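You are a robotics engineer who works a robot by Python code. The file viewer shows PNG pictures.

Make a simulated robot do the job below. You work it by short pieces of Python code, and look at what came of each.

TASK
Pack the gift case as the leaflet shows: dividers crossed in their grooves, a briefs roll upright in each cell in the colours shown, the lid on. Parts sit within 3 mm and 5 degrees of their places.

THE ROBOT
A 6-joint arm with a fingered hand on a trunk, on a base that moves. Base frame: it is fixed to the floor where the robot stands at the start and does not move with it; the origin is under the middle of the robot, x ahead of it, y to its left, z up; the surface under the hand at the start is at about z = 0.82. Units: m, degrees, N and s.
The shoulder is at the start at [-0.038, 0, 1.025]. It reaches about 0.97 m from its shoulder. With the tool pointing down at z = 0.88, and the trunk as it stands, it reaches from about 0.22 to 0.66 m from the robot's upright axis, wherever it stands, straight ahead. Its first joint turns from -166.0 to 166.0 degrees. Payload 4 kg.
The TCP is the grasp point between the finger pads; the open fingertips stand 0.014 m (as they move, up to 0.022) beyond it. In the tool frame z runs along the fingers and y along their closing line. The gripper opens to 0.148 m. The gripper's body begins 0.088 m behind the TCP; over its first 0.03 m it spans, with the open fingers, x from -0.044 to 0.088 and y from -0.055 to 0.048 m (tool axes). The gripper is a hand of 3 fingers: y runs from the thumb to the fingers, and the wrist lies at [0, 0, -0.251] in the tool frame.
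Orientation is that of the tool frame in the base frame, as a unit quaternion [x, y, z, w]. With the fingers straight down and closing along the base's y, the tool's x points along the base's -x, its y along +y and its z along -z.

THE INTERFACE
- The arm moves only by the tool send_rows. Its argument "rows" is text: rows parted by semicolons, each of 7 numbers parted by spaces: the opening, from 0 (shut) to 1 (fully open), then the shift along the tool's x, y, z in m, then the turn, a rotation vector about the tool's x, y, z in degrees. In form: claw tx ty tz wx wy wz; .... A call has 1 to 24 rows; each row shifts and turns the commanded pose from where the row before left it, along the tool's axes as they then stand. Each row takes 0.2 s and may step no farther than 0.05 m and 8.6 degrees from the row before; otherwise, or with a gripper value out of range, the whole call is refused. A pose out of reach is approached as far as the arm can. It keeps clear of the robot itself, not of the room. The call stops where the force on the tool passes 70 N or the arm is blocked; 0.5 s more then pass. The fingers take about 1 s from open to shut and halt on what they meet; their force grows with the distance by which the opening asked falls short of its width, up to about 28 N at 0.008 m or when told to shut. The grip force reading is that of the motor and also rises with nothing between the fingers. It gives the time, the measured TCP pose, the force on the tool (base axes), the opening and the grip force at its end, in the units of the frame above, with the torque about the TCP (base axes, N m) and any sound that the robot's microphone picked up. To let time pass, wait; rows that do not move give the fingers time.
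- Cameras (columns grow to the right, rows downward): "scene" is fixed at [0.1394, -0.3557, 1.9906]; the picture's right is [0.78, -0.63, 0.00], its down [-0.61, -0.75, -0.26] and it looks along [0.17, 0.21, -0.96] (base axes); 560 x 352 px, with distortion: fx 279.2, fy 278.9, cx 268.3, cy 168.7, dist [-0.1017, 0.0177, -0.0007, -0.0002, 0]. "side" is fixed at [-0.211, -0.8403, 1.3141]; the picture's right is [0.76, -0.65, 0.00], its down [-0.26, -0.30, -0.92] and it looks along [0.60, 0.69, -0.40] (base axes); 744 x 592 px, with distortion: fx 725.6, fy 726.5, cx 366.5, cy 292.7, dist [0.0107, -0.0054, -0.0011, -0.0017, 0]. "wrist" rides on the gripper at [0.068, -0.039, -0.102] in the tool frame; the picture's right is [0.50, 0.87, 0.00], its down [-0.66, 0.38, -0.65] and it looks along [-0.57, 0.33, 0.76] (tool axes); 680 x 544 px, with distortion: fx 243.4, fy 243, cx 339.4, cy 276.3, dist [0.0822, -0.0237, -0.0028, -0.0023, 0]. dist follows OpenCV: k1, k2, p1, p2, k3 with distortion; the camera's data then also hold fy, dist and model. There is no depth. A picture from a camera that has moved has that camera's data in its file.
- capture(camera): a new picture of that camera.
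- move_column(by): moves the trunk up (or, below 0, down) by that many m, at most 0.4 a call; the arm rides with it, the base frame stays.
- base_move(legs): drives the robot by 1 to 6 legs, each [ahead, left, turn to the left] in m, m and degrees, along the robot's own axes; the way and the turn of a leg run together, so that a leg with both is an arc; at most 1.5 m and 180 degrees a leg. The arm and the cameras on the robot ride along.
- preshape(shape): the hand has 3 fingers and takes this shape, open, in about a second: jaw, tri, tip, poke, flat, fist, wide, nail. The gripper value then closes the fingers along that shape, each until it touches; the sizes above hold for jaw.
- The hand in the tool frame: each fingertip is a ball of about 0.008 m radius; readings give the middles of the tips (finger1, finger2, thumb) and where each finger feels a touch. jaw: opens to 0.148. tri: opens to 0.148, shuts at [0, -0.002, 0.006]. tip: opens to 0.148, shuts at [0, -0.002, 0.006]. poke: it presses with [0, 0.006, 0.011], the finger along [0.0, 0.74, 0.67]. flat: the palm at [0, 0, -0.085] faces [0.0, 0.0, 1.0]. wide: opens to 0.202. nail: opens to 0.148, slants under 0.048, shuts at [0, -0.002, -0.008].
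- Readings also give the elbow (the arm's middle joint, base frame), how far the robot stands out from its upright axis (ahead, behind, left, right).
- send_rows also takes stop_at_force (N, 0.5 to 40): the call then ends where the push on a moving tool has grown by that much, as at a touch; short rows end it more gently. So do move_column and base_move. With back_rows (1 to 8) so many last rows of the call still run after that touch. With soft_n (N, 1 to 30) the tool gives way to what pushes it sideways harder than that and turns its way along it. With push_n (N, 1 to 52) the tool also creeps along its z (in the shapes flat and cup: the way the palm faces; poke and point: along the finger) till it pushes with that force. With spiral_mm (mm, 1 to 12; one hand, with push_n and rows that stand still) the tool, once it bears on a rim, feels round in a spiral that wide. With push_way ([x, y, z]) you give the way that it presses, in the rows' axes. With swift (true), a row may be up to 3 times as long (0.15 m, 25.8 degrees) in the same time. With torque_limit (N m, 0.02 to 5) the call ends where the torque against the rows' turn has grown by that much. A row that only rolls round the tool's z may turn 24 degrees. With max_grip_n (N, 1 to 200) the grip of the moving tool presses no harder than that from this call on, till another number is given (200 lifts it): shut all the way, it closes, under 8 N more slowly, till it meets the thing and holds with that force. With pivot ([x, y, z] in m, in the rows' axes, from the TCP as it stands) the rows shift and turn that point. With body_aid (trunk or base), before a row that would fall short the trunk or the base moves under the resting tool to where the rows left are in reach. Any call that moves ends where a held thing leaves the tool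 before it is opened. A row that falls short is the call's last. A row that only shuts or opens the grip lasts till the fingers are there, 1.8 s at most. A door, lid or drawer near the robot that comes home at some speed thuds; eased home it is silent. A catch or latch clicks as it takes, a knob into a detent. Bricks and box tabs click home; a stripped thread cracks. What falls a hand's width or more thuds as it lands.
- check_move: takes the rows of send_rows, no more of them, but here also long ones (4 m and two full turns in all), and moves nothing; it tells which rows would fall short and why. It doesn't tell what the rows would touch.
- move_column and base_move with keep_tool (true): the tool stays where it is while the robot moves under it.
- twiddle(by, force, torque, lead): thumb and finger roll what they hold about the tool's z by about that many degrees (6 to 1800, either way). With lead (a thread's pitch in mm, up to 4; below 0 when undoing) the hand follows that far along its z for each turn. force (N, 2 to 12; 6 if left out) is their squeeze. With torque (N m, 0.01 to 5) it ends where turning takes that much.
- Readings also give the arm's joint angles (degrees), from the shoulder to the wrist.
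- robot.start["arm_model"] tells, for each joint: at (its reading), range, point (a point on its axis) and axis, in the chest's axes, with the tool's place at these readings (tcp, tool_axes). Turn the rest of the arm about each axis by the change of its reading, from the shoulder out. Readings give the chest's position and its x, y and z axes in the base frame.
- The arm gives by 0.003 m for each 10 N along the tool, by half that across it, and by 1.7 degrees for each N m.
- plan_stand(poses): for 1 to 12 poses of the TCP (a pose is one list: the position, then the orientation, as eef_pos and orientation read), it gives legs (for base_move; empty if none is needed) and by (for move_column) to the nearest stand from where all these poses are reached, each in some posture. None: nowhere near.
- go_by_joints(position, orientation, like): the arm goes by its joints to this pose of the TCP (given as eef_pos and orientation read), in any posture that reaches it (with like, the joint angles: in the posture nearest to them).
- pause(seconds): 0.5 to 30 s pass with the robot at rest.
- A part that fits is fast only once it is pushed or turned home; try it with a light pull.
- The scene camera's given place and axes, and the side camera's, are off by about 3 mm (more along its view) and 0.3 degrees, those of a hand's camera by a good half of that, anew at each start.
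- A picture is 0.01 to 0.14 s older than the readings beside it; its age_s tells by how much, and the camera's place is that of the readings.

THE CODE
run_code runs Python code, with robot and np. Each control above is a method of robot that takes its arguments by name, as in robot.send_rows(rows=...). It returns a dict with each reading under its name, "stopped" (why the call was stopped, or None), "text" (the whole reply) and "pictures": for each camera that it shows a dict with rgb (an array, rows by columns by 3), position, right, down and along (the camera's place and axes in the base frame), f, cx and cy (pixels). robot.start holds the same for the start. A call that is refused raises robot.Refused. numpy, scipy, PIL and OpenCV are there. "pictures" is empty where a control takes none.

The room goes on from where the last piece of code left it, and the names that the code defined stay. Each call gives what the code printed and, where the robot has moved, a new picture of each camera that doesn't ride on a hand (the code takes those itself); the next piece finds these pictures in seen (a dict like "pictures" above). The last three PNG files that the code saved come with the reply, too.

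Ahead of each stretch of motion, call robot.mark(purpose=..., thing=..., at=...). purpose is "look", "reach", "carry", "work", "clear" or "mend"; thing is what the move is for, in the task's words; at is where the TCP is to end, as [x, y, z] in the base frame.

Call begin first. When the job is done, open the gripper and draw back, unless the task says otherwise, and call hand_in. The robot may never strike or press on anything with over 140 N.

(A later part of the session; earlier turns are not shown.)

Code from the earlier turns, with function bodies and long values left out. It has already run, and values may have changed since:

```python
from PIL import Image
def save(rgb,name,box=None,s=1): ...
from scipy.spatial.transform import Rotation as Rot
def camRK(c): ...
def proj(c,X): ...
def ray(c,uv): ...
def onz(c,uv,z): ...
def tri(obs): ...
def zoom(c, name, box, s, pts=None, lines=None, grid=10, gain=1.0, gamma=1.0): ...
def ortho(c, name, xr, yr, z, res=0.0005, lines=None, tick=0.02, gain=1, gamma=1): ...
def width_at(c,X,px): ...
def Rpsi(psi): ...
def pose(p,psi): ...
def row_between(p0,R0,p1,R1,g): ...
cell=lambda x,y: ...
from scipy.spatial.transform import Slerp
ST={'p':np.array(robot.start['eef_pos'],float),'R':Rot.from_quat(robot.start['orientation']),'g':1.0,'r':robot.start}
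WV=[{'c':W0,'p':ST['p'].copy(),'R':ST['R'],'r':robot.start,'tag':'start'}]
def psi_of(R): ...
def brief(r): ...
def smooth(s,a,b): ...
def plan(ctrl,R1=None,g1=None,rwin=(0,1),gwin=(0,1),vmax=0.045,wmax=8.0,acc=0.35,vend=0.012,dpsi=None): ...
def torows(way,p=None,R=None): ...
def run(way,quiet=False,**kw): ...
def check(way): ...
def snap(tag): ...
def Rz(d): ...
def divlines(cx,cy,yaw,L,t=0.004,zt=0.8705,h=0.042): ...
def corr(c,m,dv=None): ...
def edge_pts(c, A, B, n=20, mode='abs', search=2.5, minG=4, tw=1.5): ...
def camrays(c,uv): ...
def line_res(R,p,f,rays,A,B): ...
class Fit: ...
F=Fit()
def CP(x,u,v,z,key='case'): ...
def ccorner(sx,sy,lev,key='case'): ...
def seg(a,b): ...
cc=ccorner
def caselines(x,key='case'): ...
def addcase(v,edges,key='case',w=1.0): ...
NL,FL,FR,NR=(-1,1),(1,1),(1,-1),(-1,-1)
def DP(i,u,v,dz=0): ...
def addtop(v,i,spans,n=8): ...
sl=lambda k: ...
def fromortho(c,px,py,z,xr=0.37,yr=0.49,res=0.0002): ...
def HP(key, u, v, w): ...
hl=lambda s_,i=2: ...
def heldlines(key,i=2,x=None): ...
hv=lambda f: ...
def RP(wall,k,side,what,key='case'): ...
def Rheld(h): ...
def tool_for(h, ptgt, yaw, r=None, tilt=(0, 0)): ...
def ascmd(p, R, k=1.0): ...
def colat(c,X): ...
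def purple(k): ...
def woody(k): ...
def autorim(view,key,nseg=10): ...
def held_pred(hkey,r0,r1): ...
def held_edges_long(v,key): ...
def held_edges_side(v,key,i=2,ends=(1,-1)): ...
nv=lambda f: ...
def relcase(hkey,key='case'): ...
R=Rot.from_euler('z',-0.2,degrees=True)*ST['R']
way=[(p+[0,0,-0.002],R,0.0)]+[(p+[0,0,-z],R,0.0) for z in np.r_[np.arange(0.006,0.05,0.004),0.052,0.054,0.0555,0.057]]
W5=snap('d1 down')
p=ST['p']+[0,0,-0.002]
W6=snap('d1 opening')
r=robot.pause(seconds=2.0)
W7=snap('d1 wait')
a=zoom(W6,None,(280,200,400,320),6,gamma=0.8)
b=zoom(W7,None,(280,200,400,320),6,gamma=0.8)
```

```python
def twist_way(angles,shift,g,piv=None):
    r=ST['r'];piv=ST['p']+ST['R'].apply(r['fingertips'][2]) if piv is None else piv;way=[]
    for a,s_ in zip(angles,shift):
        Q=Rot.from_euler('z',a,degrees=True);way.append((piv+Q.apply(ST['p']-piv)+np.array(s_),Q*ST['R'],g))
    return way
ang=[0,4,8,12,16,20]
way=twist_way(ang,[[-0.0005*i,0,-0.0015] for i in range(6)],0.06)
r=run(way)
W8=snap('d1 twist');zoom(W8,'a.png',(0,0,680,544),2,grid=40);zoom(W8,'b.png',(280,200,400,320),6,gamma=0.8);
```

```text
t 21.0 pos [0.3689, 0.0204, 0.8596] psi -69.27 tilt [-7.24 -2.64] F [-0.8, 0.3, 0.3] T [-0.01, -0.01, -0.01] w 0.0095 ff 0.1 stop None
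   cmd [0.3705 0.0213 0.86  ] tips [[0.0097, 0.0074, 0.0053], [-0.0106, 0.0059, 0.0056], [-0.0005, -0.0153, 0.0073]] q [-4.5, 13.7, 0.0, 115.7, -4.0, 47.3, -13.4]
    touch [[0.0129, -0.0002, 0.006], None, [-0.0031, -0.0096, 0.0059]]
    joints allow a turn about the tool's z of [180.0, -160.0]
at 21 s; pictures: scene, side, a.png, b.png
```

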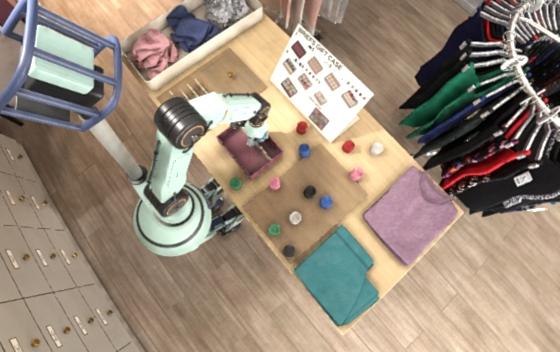

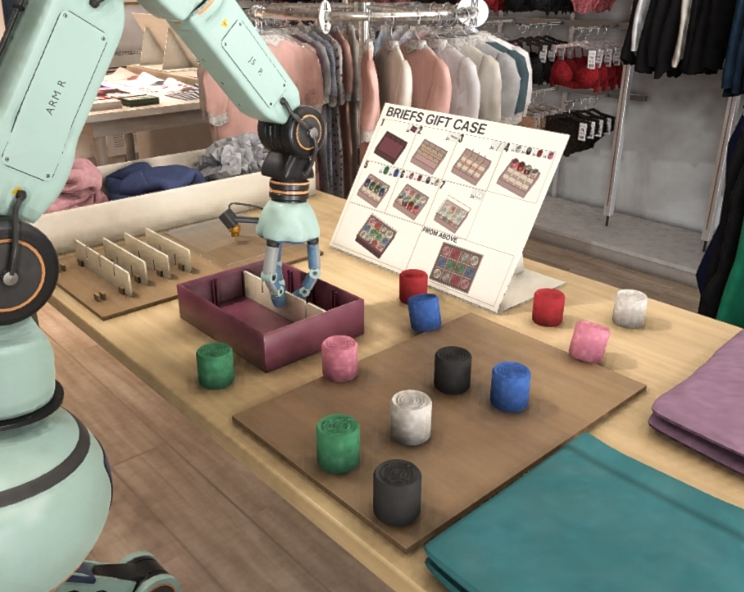

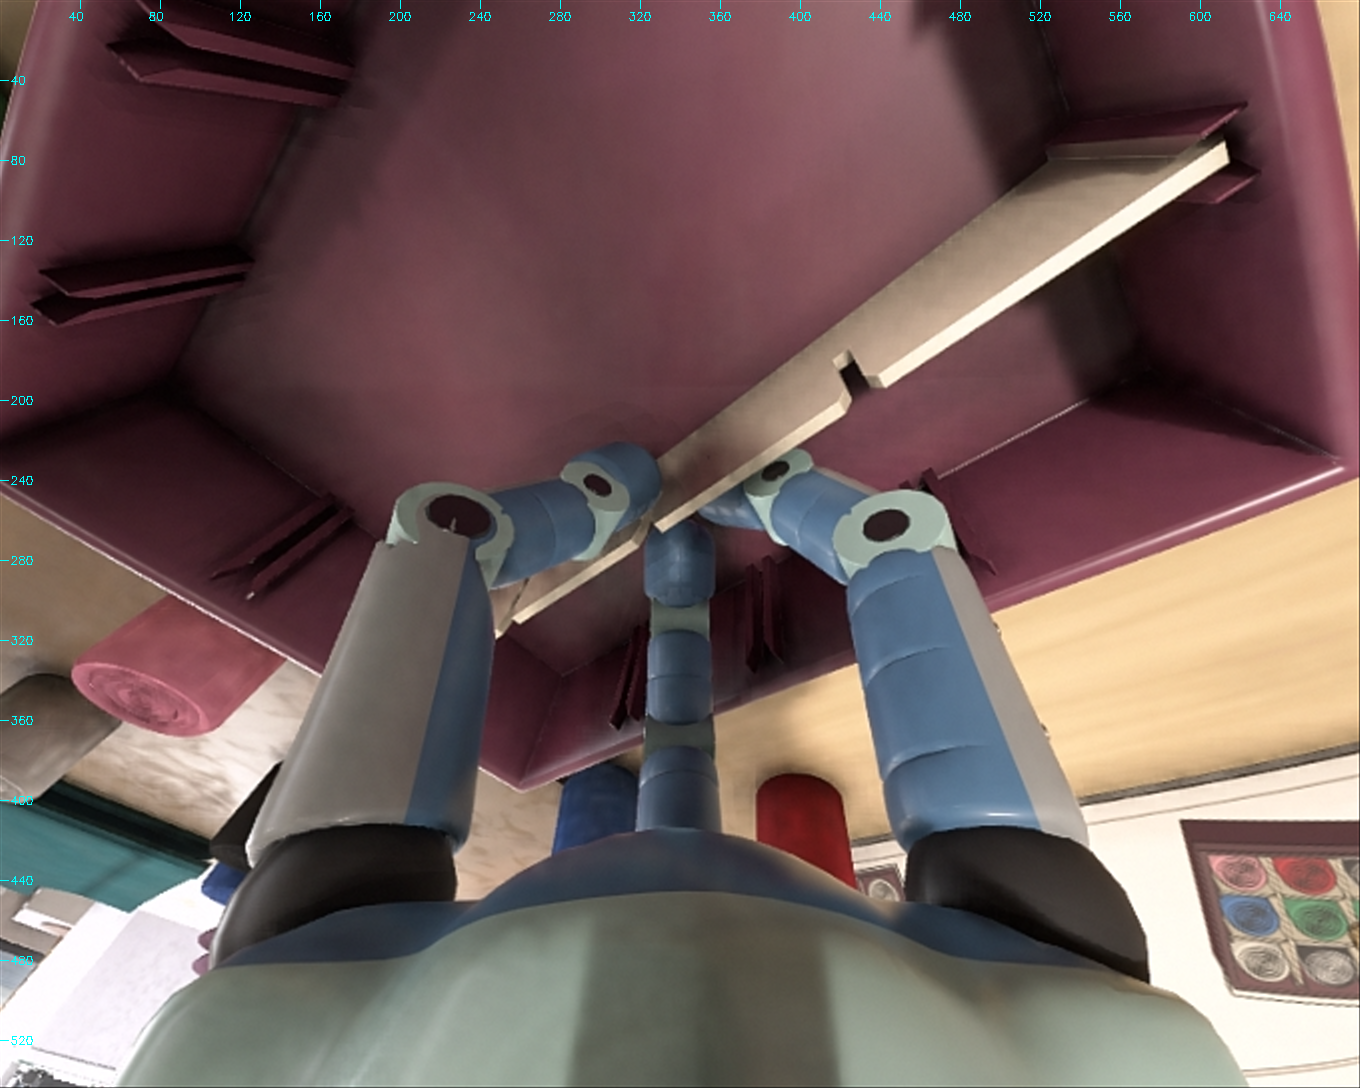

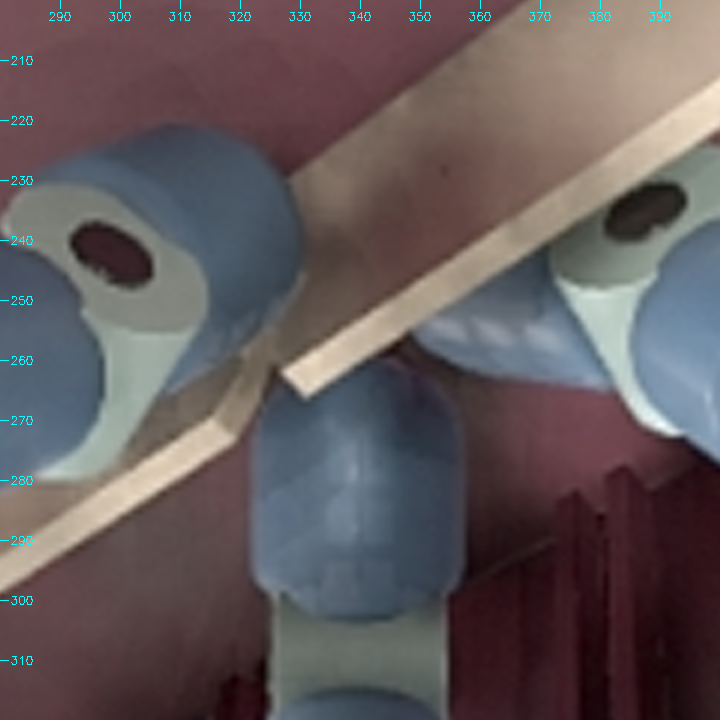

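```python
robot.mark(purpose='clear',thing='first long divider',at=[0.37,0.021,0.92])
r=run([(ST['p'],ST['R'],0.17)],quiet=True)
d=F.x['d1'];gp=np.array([d[0],d[1],0])+Rz(d[2])@np.array([0.0028,0.022,0.8655]);print(gp)
robot.mark(purpose='reach',thing='second long divider',at=list(gp))
p=ST['p']
way=plan([[p[0],p[1],0.90],[p[0],p[1]+0.01,0.95],[gp[0],gp[1]-0.02,0.96],[gp[0],gp[1],0.91],gp],Rpsi(-90+d[2]),0.2,rwin=(0.08,0.7),vmax=0.045,acc=0.25)
if check(way):
    r=run(way)
    W9=snap('around d2');zoom(W9,'a.png',(0,0,680,544),2,grid=40)
```

```text
[0.2137 0.3706 0.8655]
16 rows: every row is in reach
t 25.6 pos [0.2136, 0.3701, 0.8665] psi -89.35 tilt [ 0.08 -0.08] F [0.0, 0.0, -0.8] T [0.0, 0.04, 0.01] w 0.0299 ff 0.2 stop None
   cmd [0.2137 0.3706 0.8655] tips [[0.0198, 0.0124, 0.0055], [-0.0199, 0.0108, 0.0054], [0.0, -0.0229, 0.0063]] q [-58.3, 18.6, 0.0, 113.9, -13.9, 42.7, 67.6]
    joints allow a turn about the tool's z of [100.0, -240.0]
at 26 s; pictures: scene, side, a.png
```

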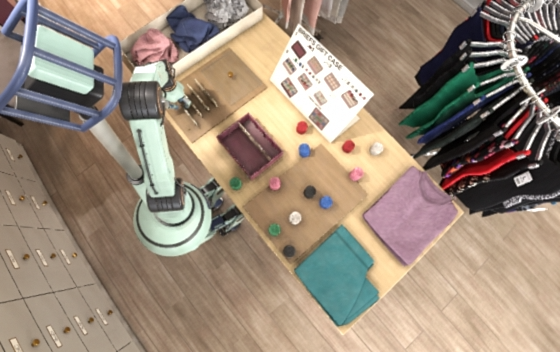

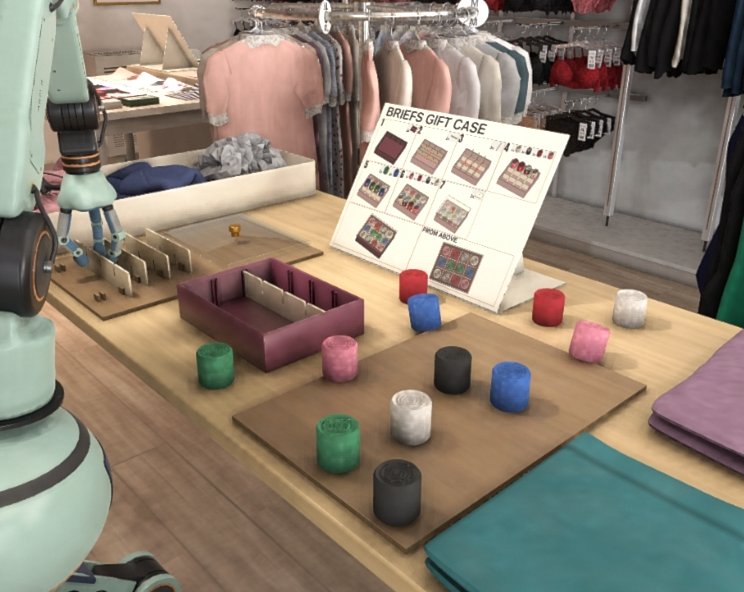

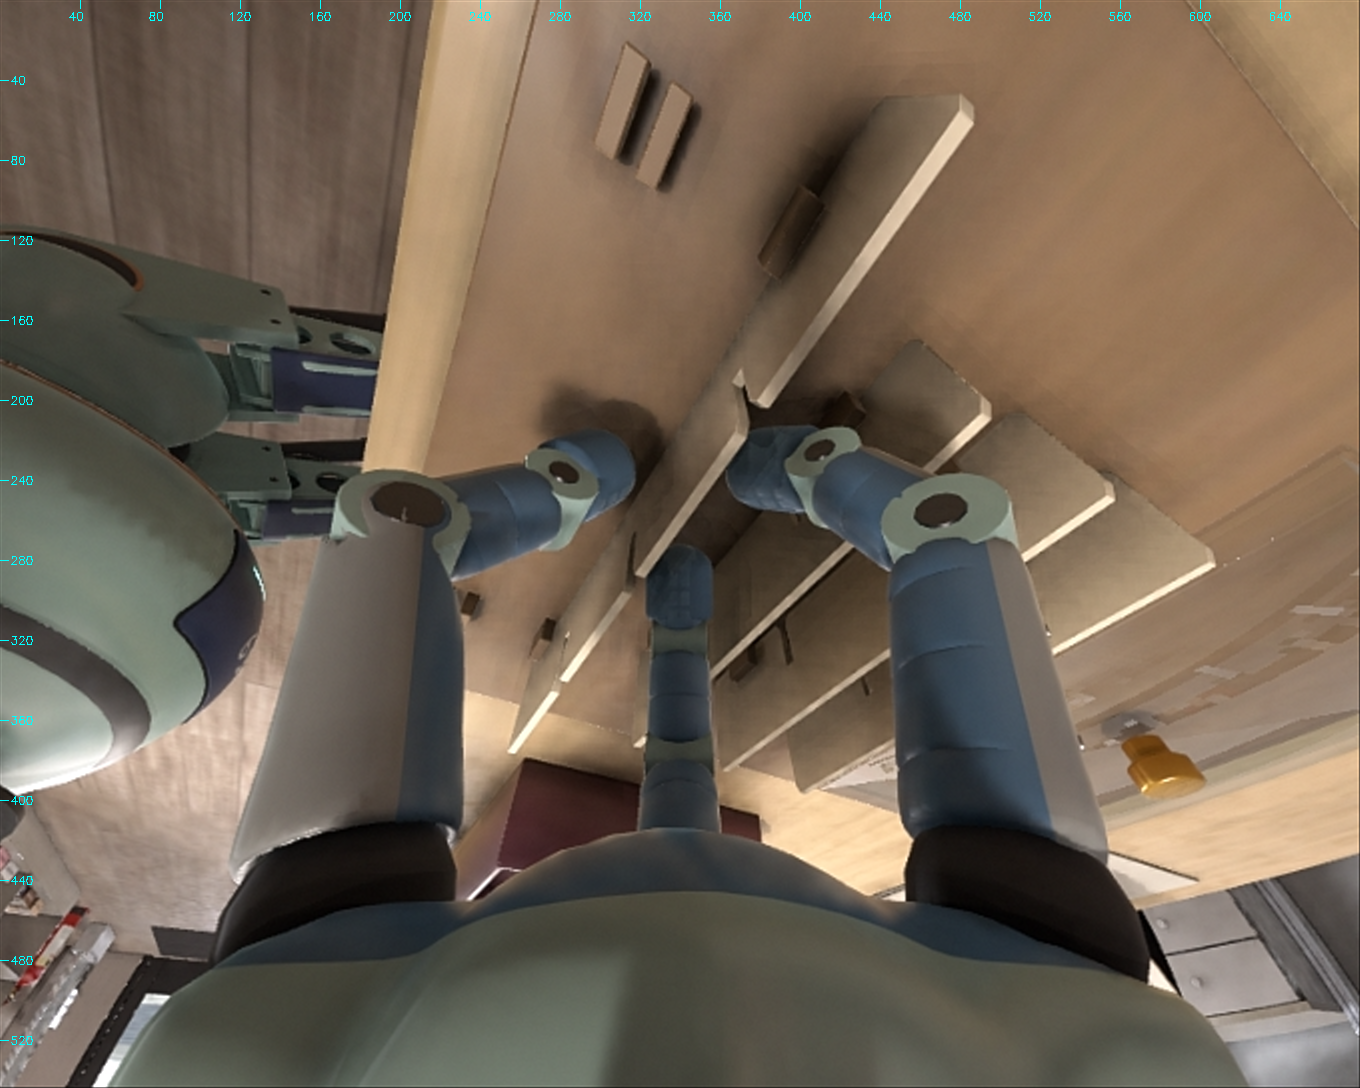

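```python
r=run([(ST['p'],ST['R'],0.03)],max_grip_n=10)
W10=snap('grip d2');zoom(W10,'a.png',(230,30,510,390),3.5,grid=20,gamma=0.8)
D9=seen['side'];S9=seen['scene']
F.view('D9',D9,'dm',False);F.view('W8',W8,'wm')
F.par('case2',F.x['case']+[-0.0075,0,0],[0.005,0.005,2])
def side_case(v,key):
    addcase(v,[(NL,FL,(0.05,0.95)),(FL,FR,(0.3,0.95))],key)
    F.edge(v,seg(cc(*NL,'bot',key),cc(*NR,'bot',key)),(0.03,0.5),mode=(-1,0,0),tag='bot');F.edge(v,seg(cc(*NR,'bot',key),cc(*FR,'bot',key)),(0.05,0.45),mode=(0,-1,0),tag='bot')
    F.edge(v,seg(cc(*NL,'bot',key),cc(*NL,'top',key)),(0.1,0.9),mode=(-1,1,0),n=8,tag='v');F.edge(v,seg(cc(*FR,'bot',key),cc(*FR,'top',key)),(0.1,0.9),mode=(1,-1,0),n=8,tag='v')
side_case('D9','case2')
nv=lambda f:f['view']=='D9'
for it in range(2): F.measure(3 if it==0 else 2,only=nv);F.solve(['case2'],only=nv,show=it==1)
F.report(nv)
```

```text
t 26.9 pos [0.2135, 0.3699, 0.8666] psi -89.35 tilt [0.16 0.  ] F [-0.4, -0.4, 0.6] T [0.03, 0.02, 0.0] w 0.0072 ff 10.3 stop None
   cmd [0.2137 0.3706 0.8655] tips [[0.0066, 0.0053, 0.0035], [-0.0058, 0.0051, 0.0036], [-0.0002, -0.0101, 0.0048]] q [-58.3, 18.5, 0.0, 114.0, -13.8, 42.7, 67.6]
    mean force [-0.24, -0.08, 0.13]
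    touch [[0.0041, 0.0005, 0.004], [-0.0039, 0.0009, 0.0037], [-0.0005, -0.0044, 0.0048]]
    joints allow a turn about the tool's z of [100.0, -240.0]
case2 [0.3345 0.0156 0.7617] +- [0.0002 0.0003 0.1557]
D9 rim[0 1] 15 0.15 0.31 | D9 rim[1 0] 20 -0.11 0.07 | D9 bot 20 -0.07 0.21 | D9 bot 20 0.10 0.08 | D9 v 7 -0.10 0.07 | D9 v 8 -0.41 0.02 |
at 27 s; pictures: scene, side, a.png
```

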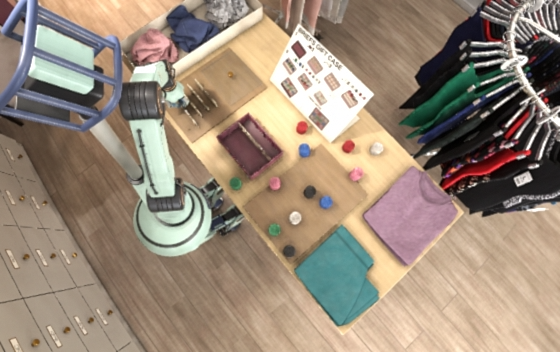

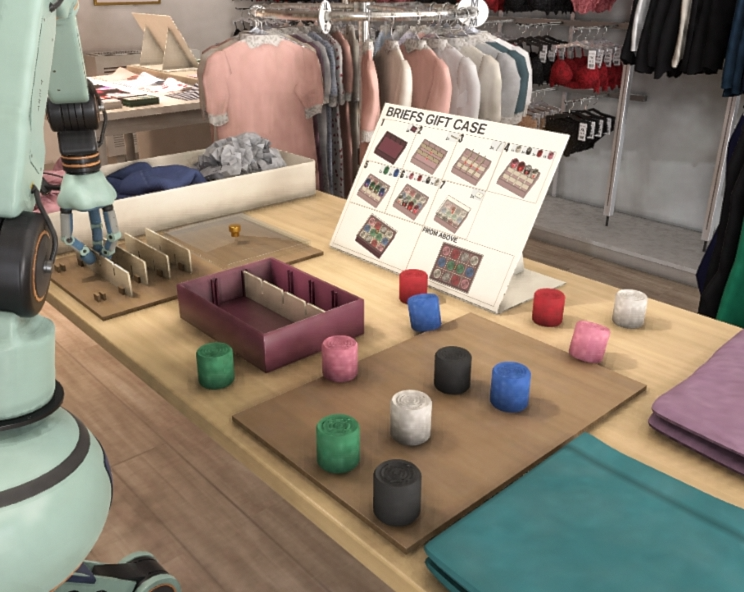

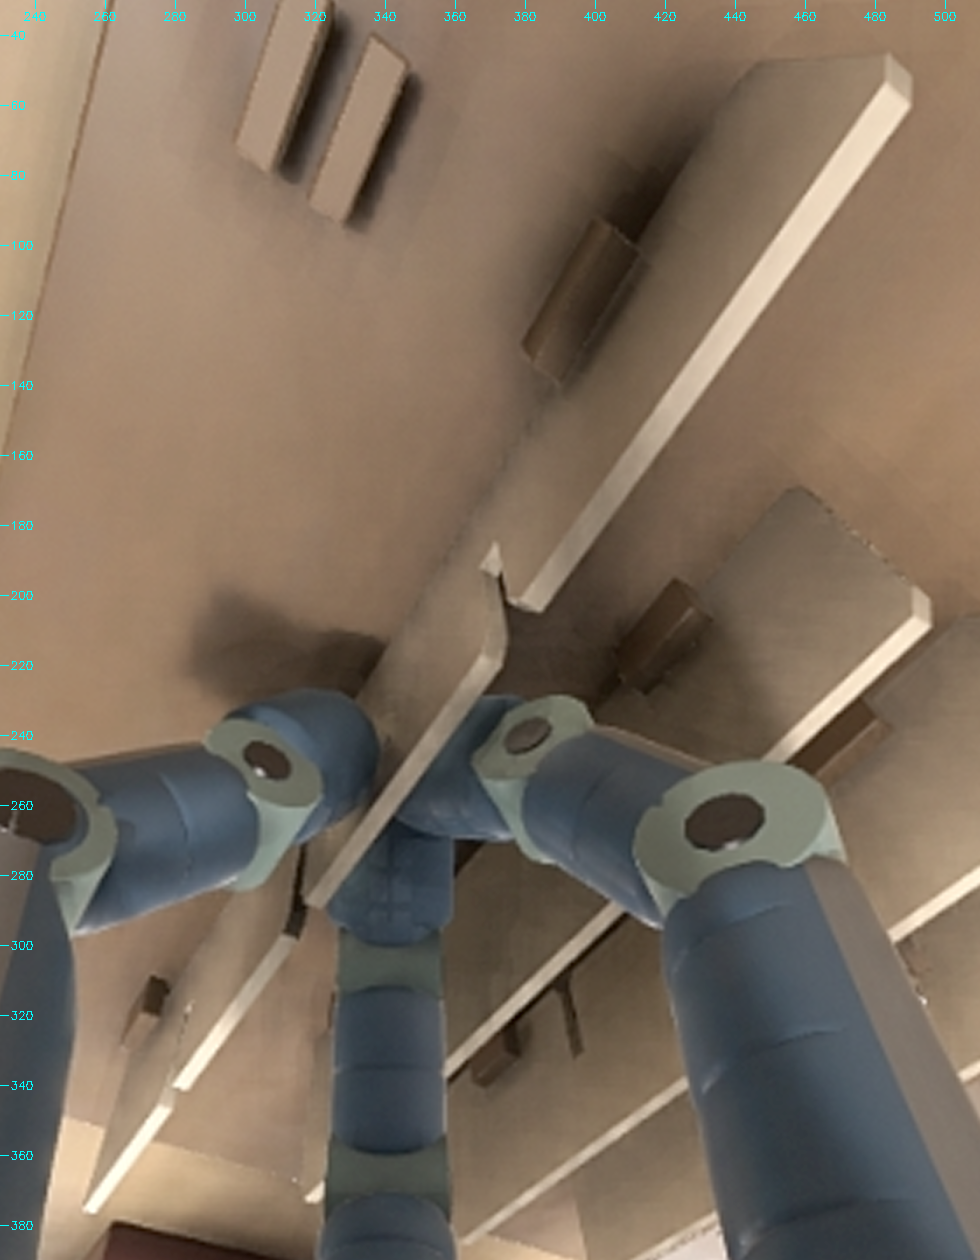

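```python
tg=CP(F.x,-0.02835+0.0025,0.0215,0.923,'case2');print(tg)
robot.mark(purpose='carry',thing='second long divider',at=[tg[0],tg[1],0.865])
p=ST['p']
way=plan([[p[0],p[1],0.90],[p[0],p[1],0.955],[tg[0],tg[1]+0.01,0.96],tg],Rpsi(-89.2),0.03,vmax=0.04,acc=0.2)
if check(way):
    r=run(way)
    W11=snap('d2 over case');zoom(W11,'a.png',(0,0,680,544),2,grid=40);R11=r
```

```text
[0.3084 0.0368 0.923 ]
16 rows: every row is in reach
t 30.5 pos [0.3068, 0.0362, 0.9235] psi -89.35 tilt [0.16 0.  ] F [-0.2, 0.1, -0.5] T [0.0, 0.03, 0.0] w 0.0076 ff 9.4 stop None
   cmd [0.3084 0.0368 0.923 ] tips [[0.0057, 0.0046, 0.0038], [-0.0062, 0.0048, 0.0036], [-0.0002, -0.0101, 0.0048]] q [-6.7, -4.9, 0.0, 129.5, -1.9, 44.6, 7.4]
    touch [[0.0034, 0.0011, 0.0039], [-0.003, 0.001, 0.0037], [0.0007, -0.0038, 0.0051]]
    joints allow a turn about the tool's z of [160.0, -180.0]
at 31 s; pictures: scene, side, a.png
```

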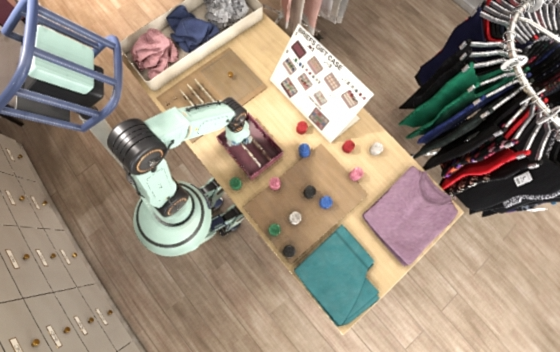

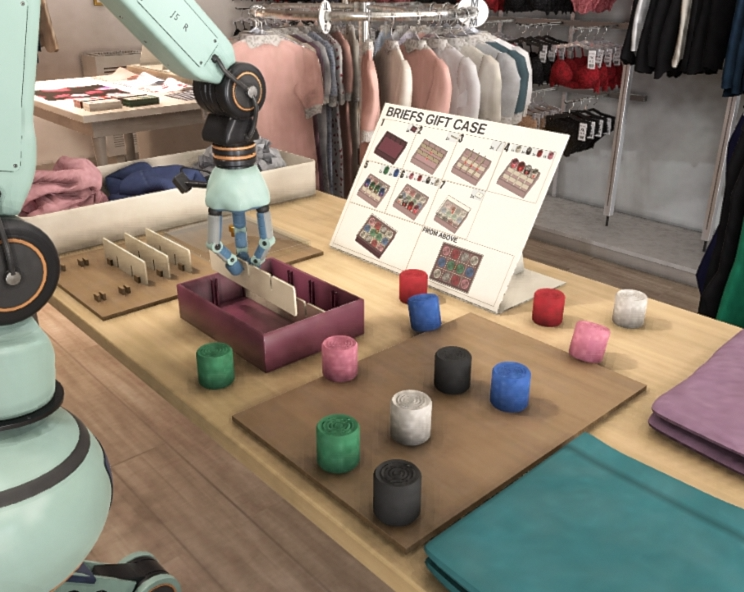

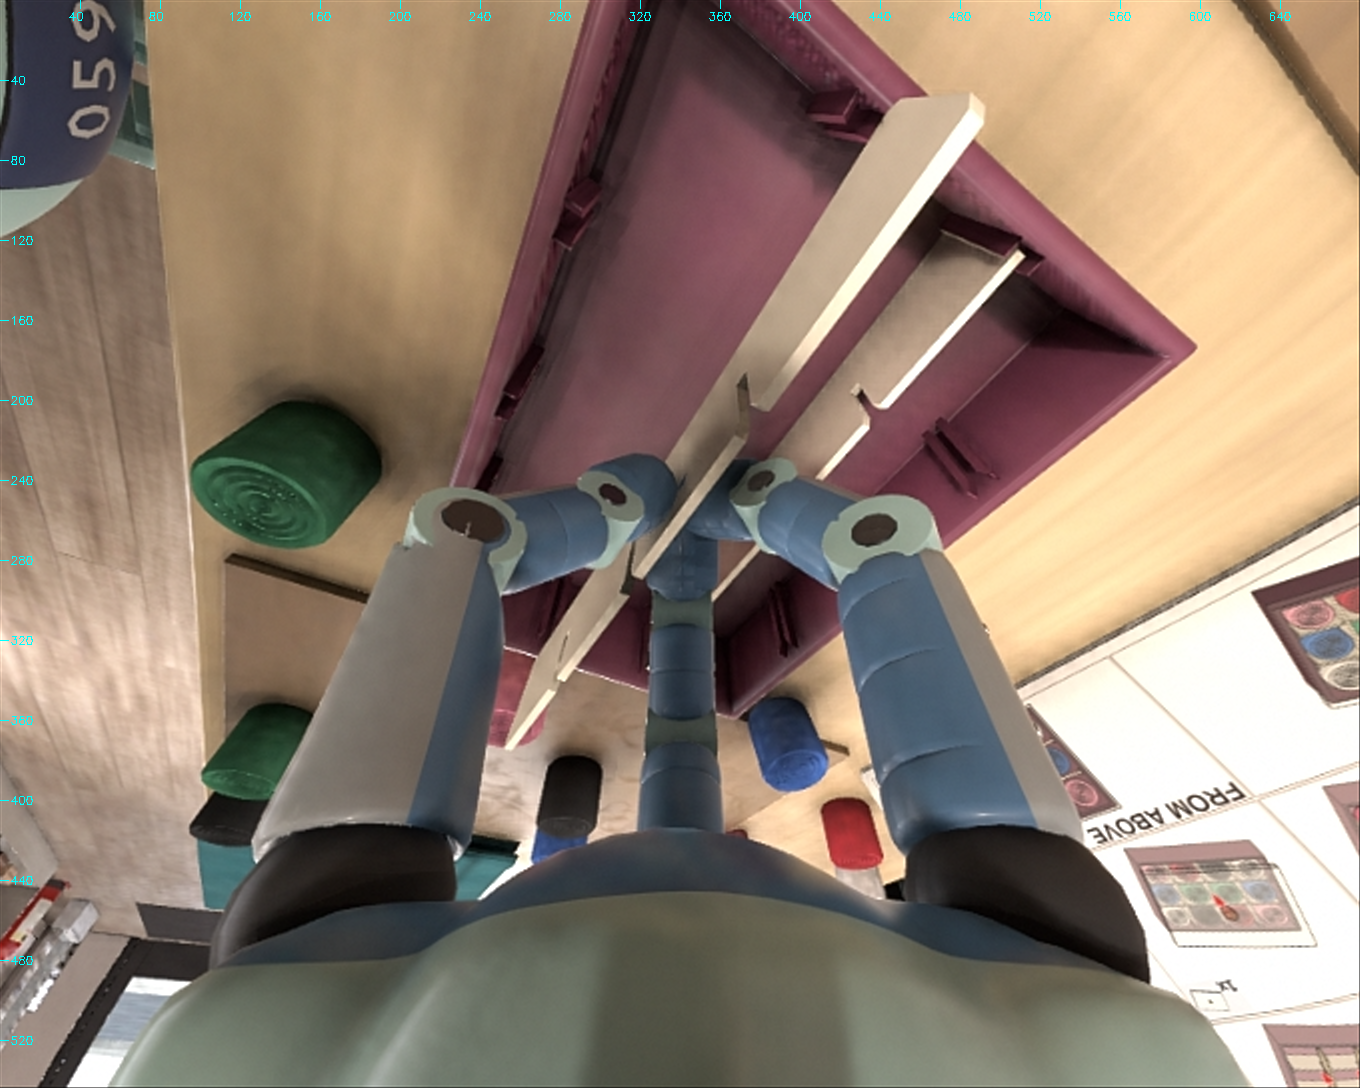

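```python
D11=seen['side']
F.view('W11',W11,'wm');F.view('D11',D11,'dm',False)
print(autorim('W11','case2'))
# first guess: as it stood in the rack, carried along
d=F.x['d1'];F.par('h2r',[d[0],d[1],F.x['dd'][0],0,0,d[2]],1e-3)
hp=held_pred('h2r',[w for w in WV if w['tag']=='grip d2'][0]['r'],R11);print('pred',hp)
for k in('h2r',): F.x.pop(k)
F.par('h2',hp,[0.002]*3+[2,5,2])
v,key='W11','h2'
for a,b in [(0.063,0.106),(-0.105,-0.064),(-0.05,-0.008)]:
    for s_ in(-1,1): F.edge(v,seg(HP(key,s_,a,0),HP(key,s_,b,0)),(0,1),mode=(-s_,0,0),n=8,tag='htop')
F.edge(v,seg(HP(key,-1,0.03,1),HP(key,-1,0.1,1)),(0,1),mode=(1,0,0),n=16,tag='hbot')
F.edge(v,seg(HP(key,-1,-0.07,1),HP(key,-1,-0.05,1)),(0,1),mode=(1,0,0),n=6,tag='hbot')
F.edge(v,seg(HP(key,-1,hl(1),0.15),HP(key,-1,hl(1),0.75)),(0,1),mode='abs',n=8,tag='hendw')
F.edge('D11',seg(HP(key,-1,-0.1,1),HP(key,-1,-0.085,1)),(0,1),mode=(0,0,1),n=4,tag='hbot');F.edge('D11',seg(HP(key,-1,0.02,1),HP(key,-1,0.08,1)),(0,1),mode=(0,0,1),n=10,tag='hbot')
F.edge('D11',seg(HP(key,1,hl(-1),0.15),HP(key,1,hl(-1),0.55)),(0,1),mode=(0,1,0),n=8,tag='hend')
F.edge('D11',seg(HP(key,0,-0.105,0),HP(key,0,-0.065,0)),(0,1),mode='ridge',n=8,tag='htop')
nv=lambda f:f['view'] in('W11','D11','D9')
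for it in range(3): F.measure([5,3,2][it],only=lambda f:f['view'] in('W11','D11'));F.solve(['v_W11','h2','case2'],only=nv,show=it==2)
F.report(nv);relcase('h2','case2')
F.show('W11','a.png',(220,0,620,380),3.5,lines=heldlines('h2')+caselines(F.x,'case2')[3:],gamma=0.8,grid=20)
F.show('D11','b.png',(195,230,315,330),10,lines=heldlines('h2'))
```

```text
16
pred [0.3045 0.0149 0.9275 0.     0.     0.8341]
v_W11 [ 0.0006  0.0003 -0.0004 -0.0002  0.0002 -0.0004] +- [0.0002 0.0002 0.0002 0.0007 0.0007 0.0008]
h2 [ 0.3034  0.0151  0.9291  1.0441 -3.0612  0.3399] +- [0.0003 0.0006 0.0003 0.2289 0.1306 0.107 ]
case2 [0.3342 0.0153 0.6881] +- [0.0002 0.0002 0.0917]
D9 rim[0 1] 15 0.06 0.32 | D9 rim[1 0] 20 -0.23 0.07 | D9 bot 20 -0.18 0.23 | D9 bot 20 -0.01 0.08 | D9 v 7 -0.08 0.07 | D9 v 8 -0.38 0.02 | W11 rim 4 0.22 0.02 | W11 rim 4 0.12 0.02 | W11 rim 4 0.06 0.04 | W11 rim 4 -0.02 0.02 | W11 rim 4 -0.07 0.02 | W11 rim 4 -0.13 0.02 | W11 rim 4 -0.20 0.02 | W11 rim 4 -0.22 0.03 | W11 rim 4 -0.18 0.02 | W11 rim 4 0.52 0.27 | W11 rim 4 -0.25 0.07 | W11 rim 4 0.21 0.04 | W11 rim 4 0.18 0.07 | W11 rim 4 0.12 0.06 | W11 rim 4 0.04 0.05 | W11 rim 0  | W11 htop 8 0.01 0.08 | W11 htop 8 -0.05 0.05 | W11 htop 8 0.02 0.04 | W11 htop 8 -0.02 0.04 | W11 htop 8 0.11 0.06 | W11 htop 8 0.00 0.03 | W11 hbot 16 0.03 0.03 | W11 hbot 6 -0.11 0.02 | W11 hendw 0  | D11 hbot 4 -0.05 0.01 | D11 hbot 10 0.07 0.06 | D11 hend 8 0.01 0.12 | D11 htop 8 0.02 0.06 | 
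top [array([-0.0315, -0.1098,  0.9271]), array([-0.0309,  0.0002,  0.9291]), array([-0.0302,  0.1101,  0.9311])]
bottom [array([-0.0291, -0.109 ,  0.8832]), array([-0.0285,  0.0009,  0.8852]), array([-0.0279,  0.1109,  0.8872])]
at 31 s; pictures: a.png, b.png
```

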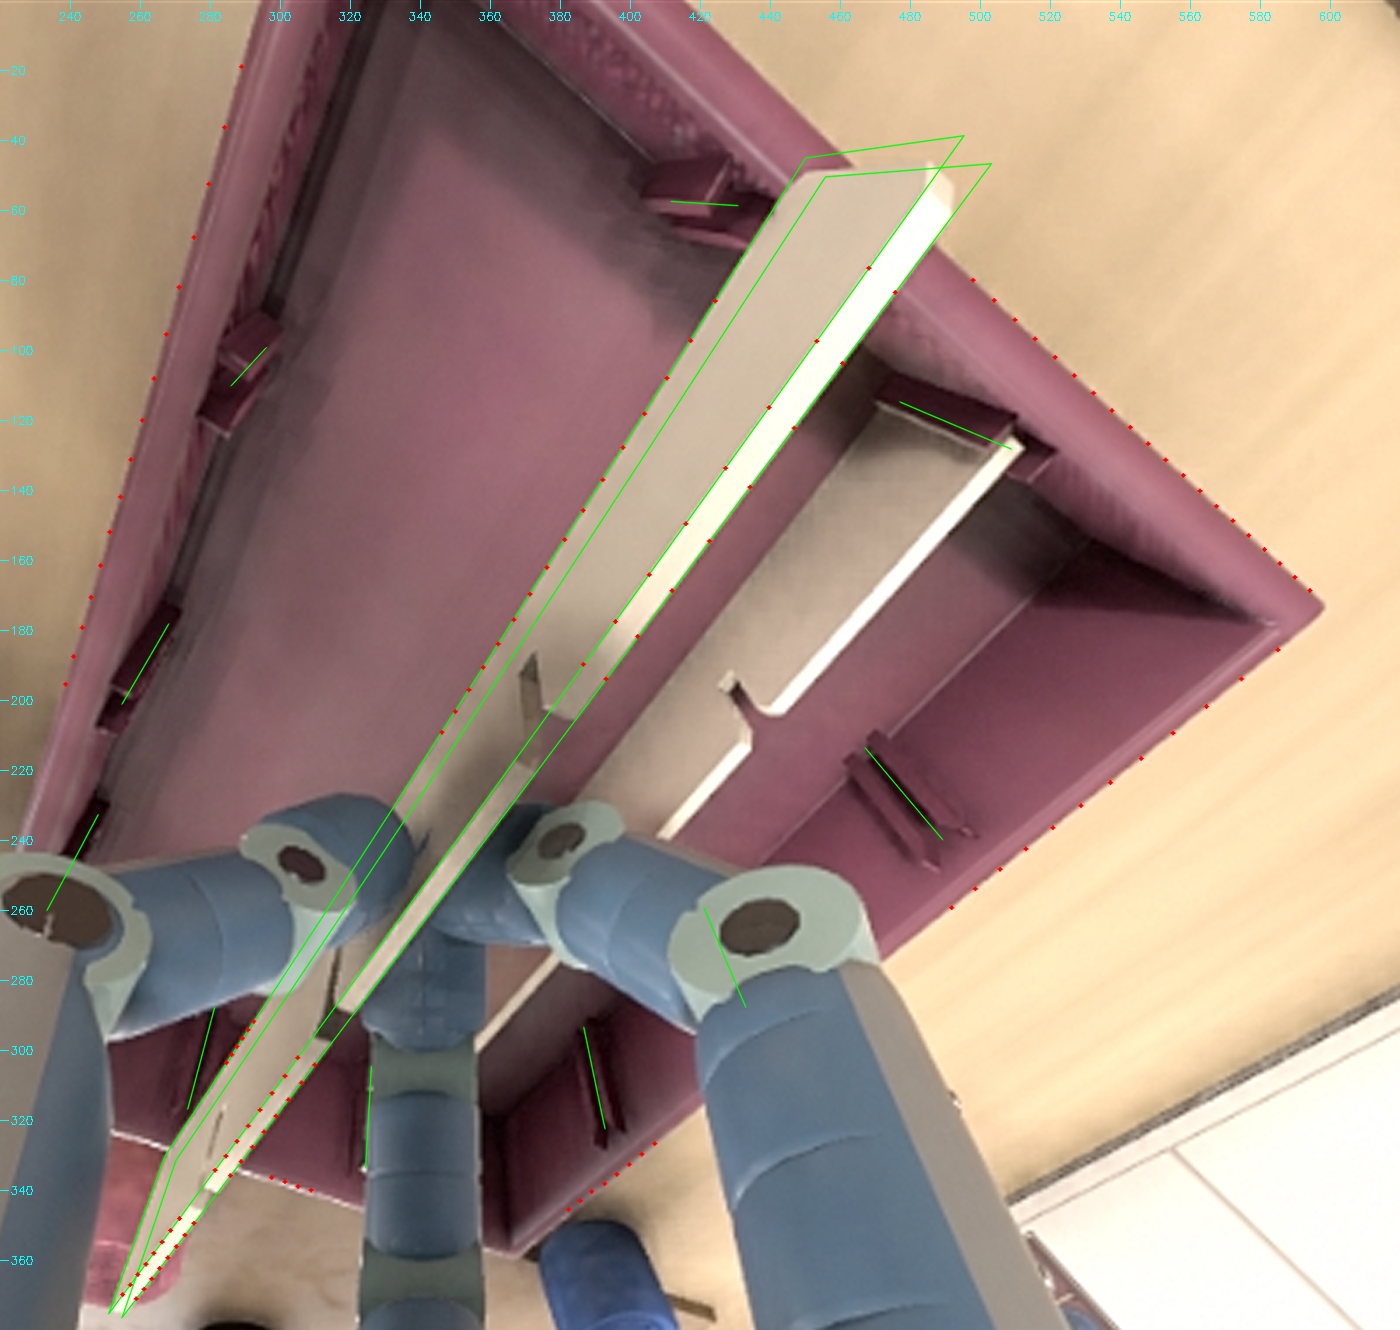

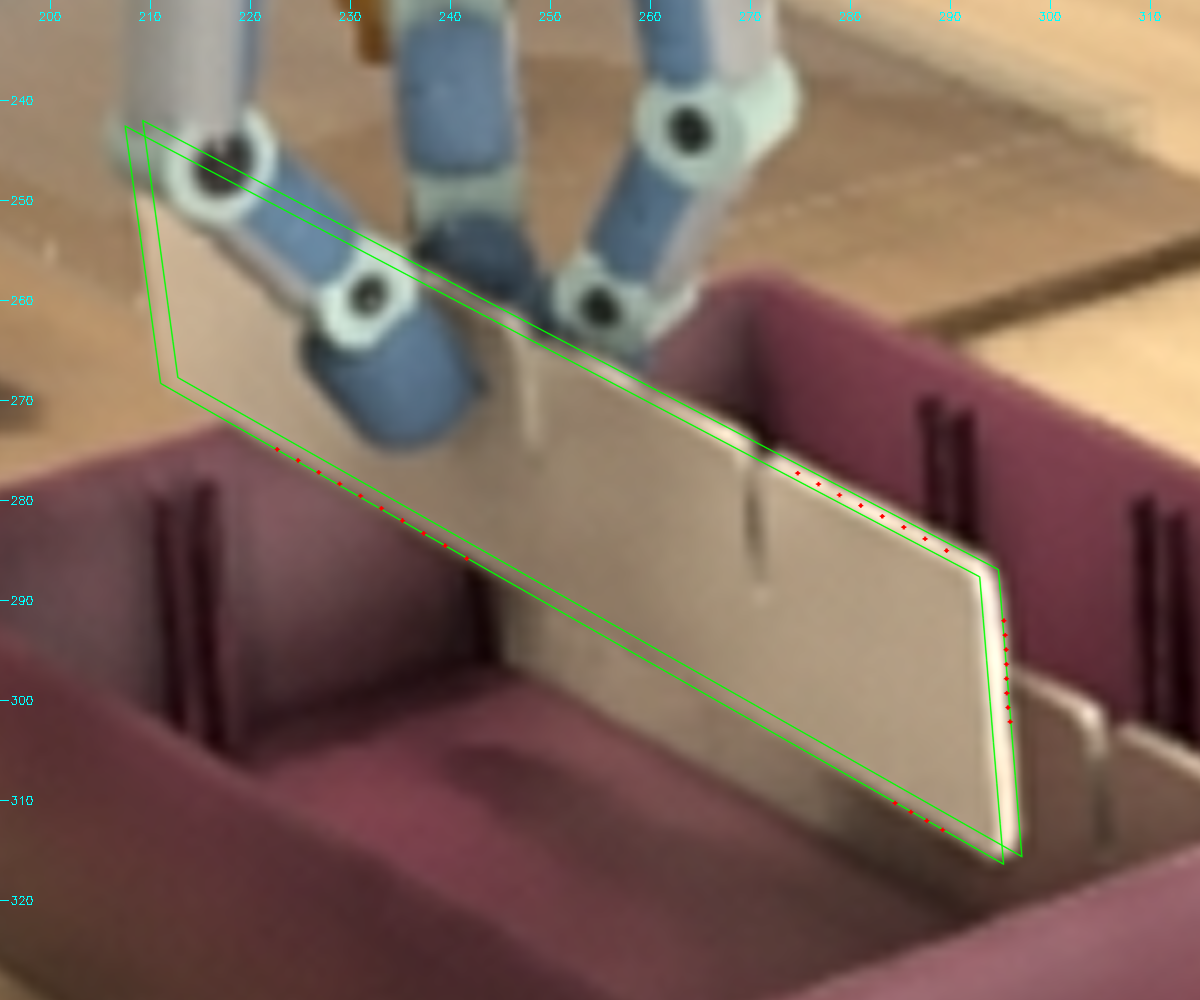

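```python
a=zoom(W11,None,(435,35,505,75),12,grid=5);b=zoom(W11,None,(355,180,425,230),12,grid=5);
Image.fromarray(np.vstack([a,b])).save('a.png')
zoom(W11,'b.png',(245,275,335,385),11,grid=5);
```

```text
at 31 s; pictures: a.png, b.png
```

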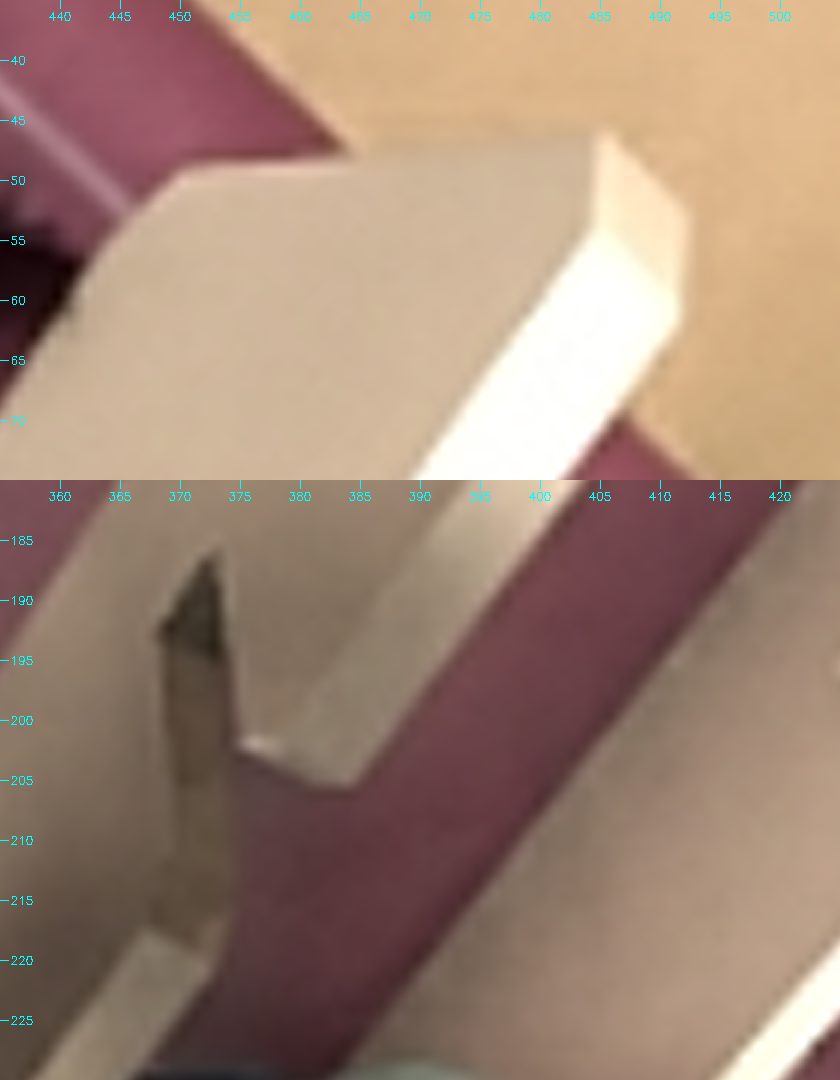

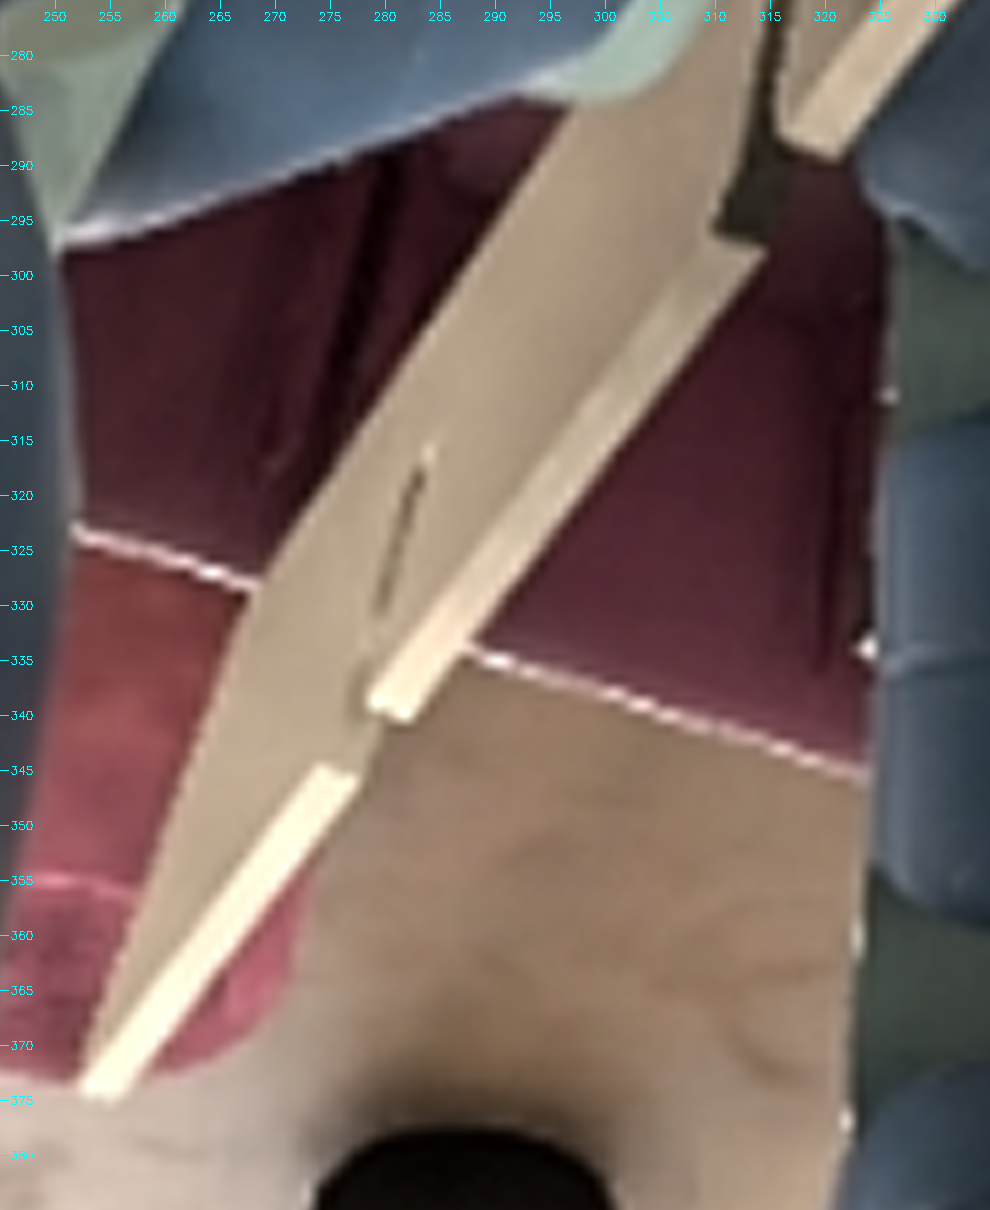

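```python
F.par('dm2',[0.0037,0.0015],[0.001,0.001])  # half mouth, top chamfer
for k,s_,uv in [(1,1,(382,204)),(1,-1,(370,219.3)),(0,1,(318.3,288.3)),(0,-1,(312,297)),(-1,1,(280.5,339.7)),(-1,-1,(275.7,345.2))]:
    F.point('W11',HP('h2',0,(lambda k,s_:lambda x:k*x['dd'][4]+s_*x['dm2'][0])(k,s_),0),uv,1.5,'hslot')
F.point('W11',HP('h2',0,lambda x:-(x['dd'][2]-x['dm2'][1]),0),(254,374.8),1.5,'hc');F.point('W11',HP('h2',0,lambda x:(x['dd'][2]-x['dm2'][1]),0),(488.3,57.7),1.5,'hc')
f=[f for f in F.feats if f['tag']=='hendw'][0];f['uv']=np.array([(452,48.8),(458,48.3),(463,47.9),(475,46.8),(484,46.1)]);f['rays']=camrays(W11,f['uv'])
F.solve(['v_W11','h2','case2','dm2','dd','dh','h1','h1b','v_W3','v_W4','wm','dm','case','cd','rib'],show=['h2','case2','dm2','dd','dh','wm','cd','v_W11'])
F.report(lambda f:f['view'] in('W11','D11') and f['tag'][0]=='h');relcase('h2','case2')
```

```text
v_W11 [ 0.0004  0.0003 -0.0001 -0.      0.0002  0.    ] +- [0.0002 0.0002 0.0002 0.0007 0.0007 0.0007]
h2 [ 0.3033  0.0143  0.9284  0.8482 -2.8798  0.2523] +- [0.0002 0.0003 0.0008 0.1343 0.1642 0.073 ]
case2 [0.3341 0.0152 0.7018] +- [0.0002 0.0003 0.0985]
dm2 [0.004 0.002] +- [0.0001 0.0002]
dd [0.87   0.0031 0.1118 0.0825 0.0568] +- [0.0008 0.     0.0002 0.003  0.0001]
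dh [0.0437 0.0035] +- [0.0003 0.001 ]
wm [ 0.0004 -0.002   0.0003  0.0041  0.0014  0.0012] +- [0.0001 0.0005 0.0006 0.0004 0.0004 0.0004]
cd [0.0894 0.1178 0.8747 0.8181 0.0059 0.825 ] +- [0.0001 0.0001 0.0008 0.0008 0.0004 0.0009]
W11 htop 8 -0.07 0.08 | W11 htop 8 -0.06 0.05 | W11 htop 8 0.01 0.04 | W11 htop 8 -0.02 0.04 | W11 htop 8 0.09 0.06 | W11 htop 8 0.00 0.03 | W11 hbot 16 0.01 0.03 | W11 hbot 6 -0.06 0.02 | W11 hendw 5 -0.09 0.10 | D11 hbot 4 -0.12 0.01 | D11 hbot 10 0.17 0.07 | D11 hend 8 0.17 0.12 | D11 htop 8 0.03 0.05 | W11 hslot 0.84 | W11 hslot 0.21 | W11 hslot 0.16 | W11 hslot 0.01 | W11 hslot 0.37 | W11 hslot 0.14 | W11 hc 0.36 | W11 hc 0.02 | 
top [array([-0.0316, -0.1105,  0.9268]), array([-0.0307, -0.0006,  0.9284]), array([-0.0299,  0.1094,  0.93  ])]
bottom [array([-0.0294, -0.1099,  0.8831]), array([-0.0285,  0.0001,  0.8847]), array([-0.0277,  0.1101,  0.8864])]
at 31 s; pictures: none, as the robot has not moved
```

```python
def insert(hkey,u,v,yawoff,ckey,g,over=0.0025,force=5,zb0=0.880):
    h=F.x['dh'][0];zf=F.x['cd'][5]
    tg=CP(F.x,u,v,zb0+h,ckey);p,R=ascmd(*tool_for(F.x[hkey],tg,F.x[ckey][2]+yawoff),k=1.0)
    mid=Slerp([0,1],Rot.concatenate([ST['R'],R]))
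    n=max(2,int(np.ceil(np.degrees((ST['R'].inv()*R).magnitude())/2.5)),int(np.ceil(np.linalg.norm(p-ST['p'])/0.004)))
    way=[(ST['p']+(p-ST['p'])*i/n,mid(i/n),g) for i in range(1,n+1)]
    D=zb0-zf
    way+=[(p+[0,0,-z],R,g) for z in np.r_[0.002,0.005,0.008,0.0115,np.arange(0.015,D-0.003,0.0045),D-0.002,D,D+over]]
    return way
way=insert('h2',-0.0284,0,0,'case2',0.03);print(len(way),way[1][0]-ST['p'])
r=run(way,stop_at_force=5)
print('pred',held_pred('h2',R11,r))
W12=snap('d2 down');zoom(W12,'a.png',(0,0,680,544),2,grid=40)
```

```text
18 [ 0.0019  0.0005 -0.0052]
t 34.4 pos [0.3081, 0.0366, 0.8607] psi -89.01 tilt [-2.83 -0.91] F [0.2, -0.3, 3.8] T [-0.05, -0.01, -0.01] w 0.0079 ff 10.5 stop None
   cmd [0.3103 0.0373 0.8603] tips [[0.006, 0.0039, 0.0029], [-0.0062, 0.0048, 0.0036], [-0.0002, -0.0101, 0.0048]] q [-6.8, 4.4, 0.0, 130.5, -3.1, 37.2, 8.2]
    touch [None, [-0.0029, 0.0006, 0.0035], [0.0003, -0.0039, 0.0052]]
    joints allow a turn about the tool's z of [160.0, -180.0]
pred [ 0.305   0.0147  0.8661 -0.0388  0.1193  0.5753]
at 34 s; pictures: scene, side, a.png
```

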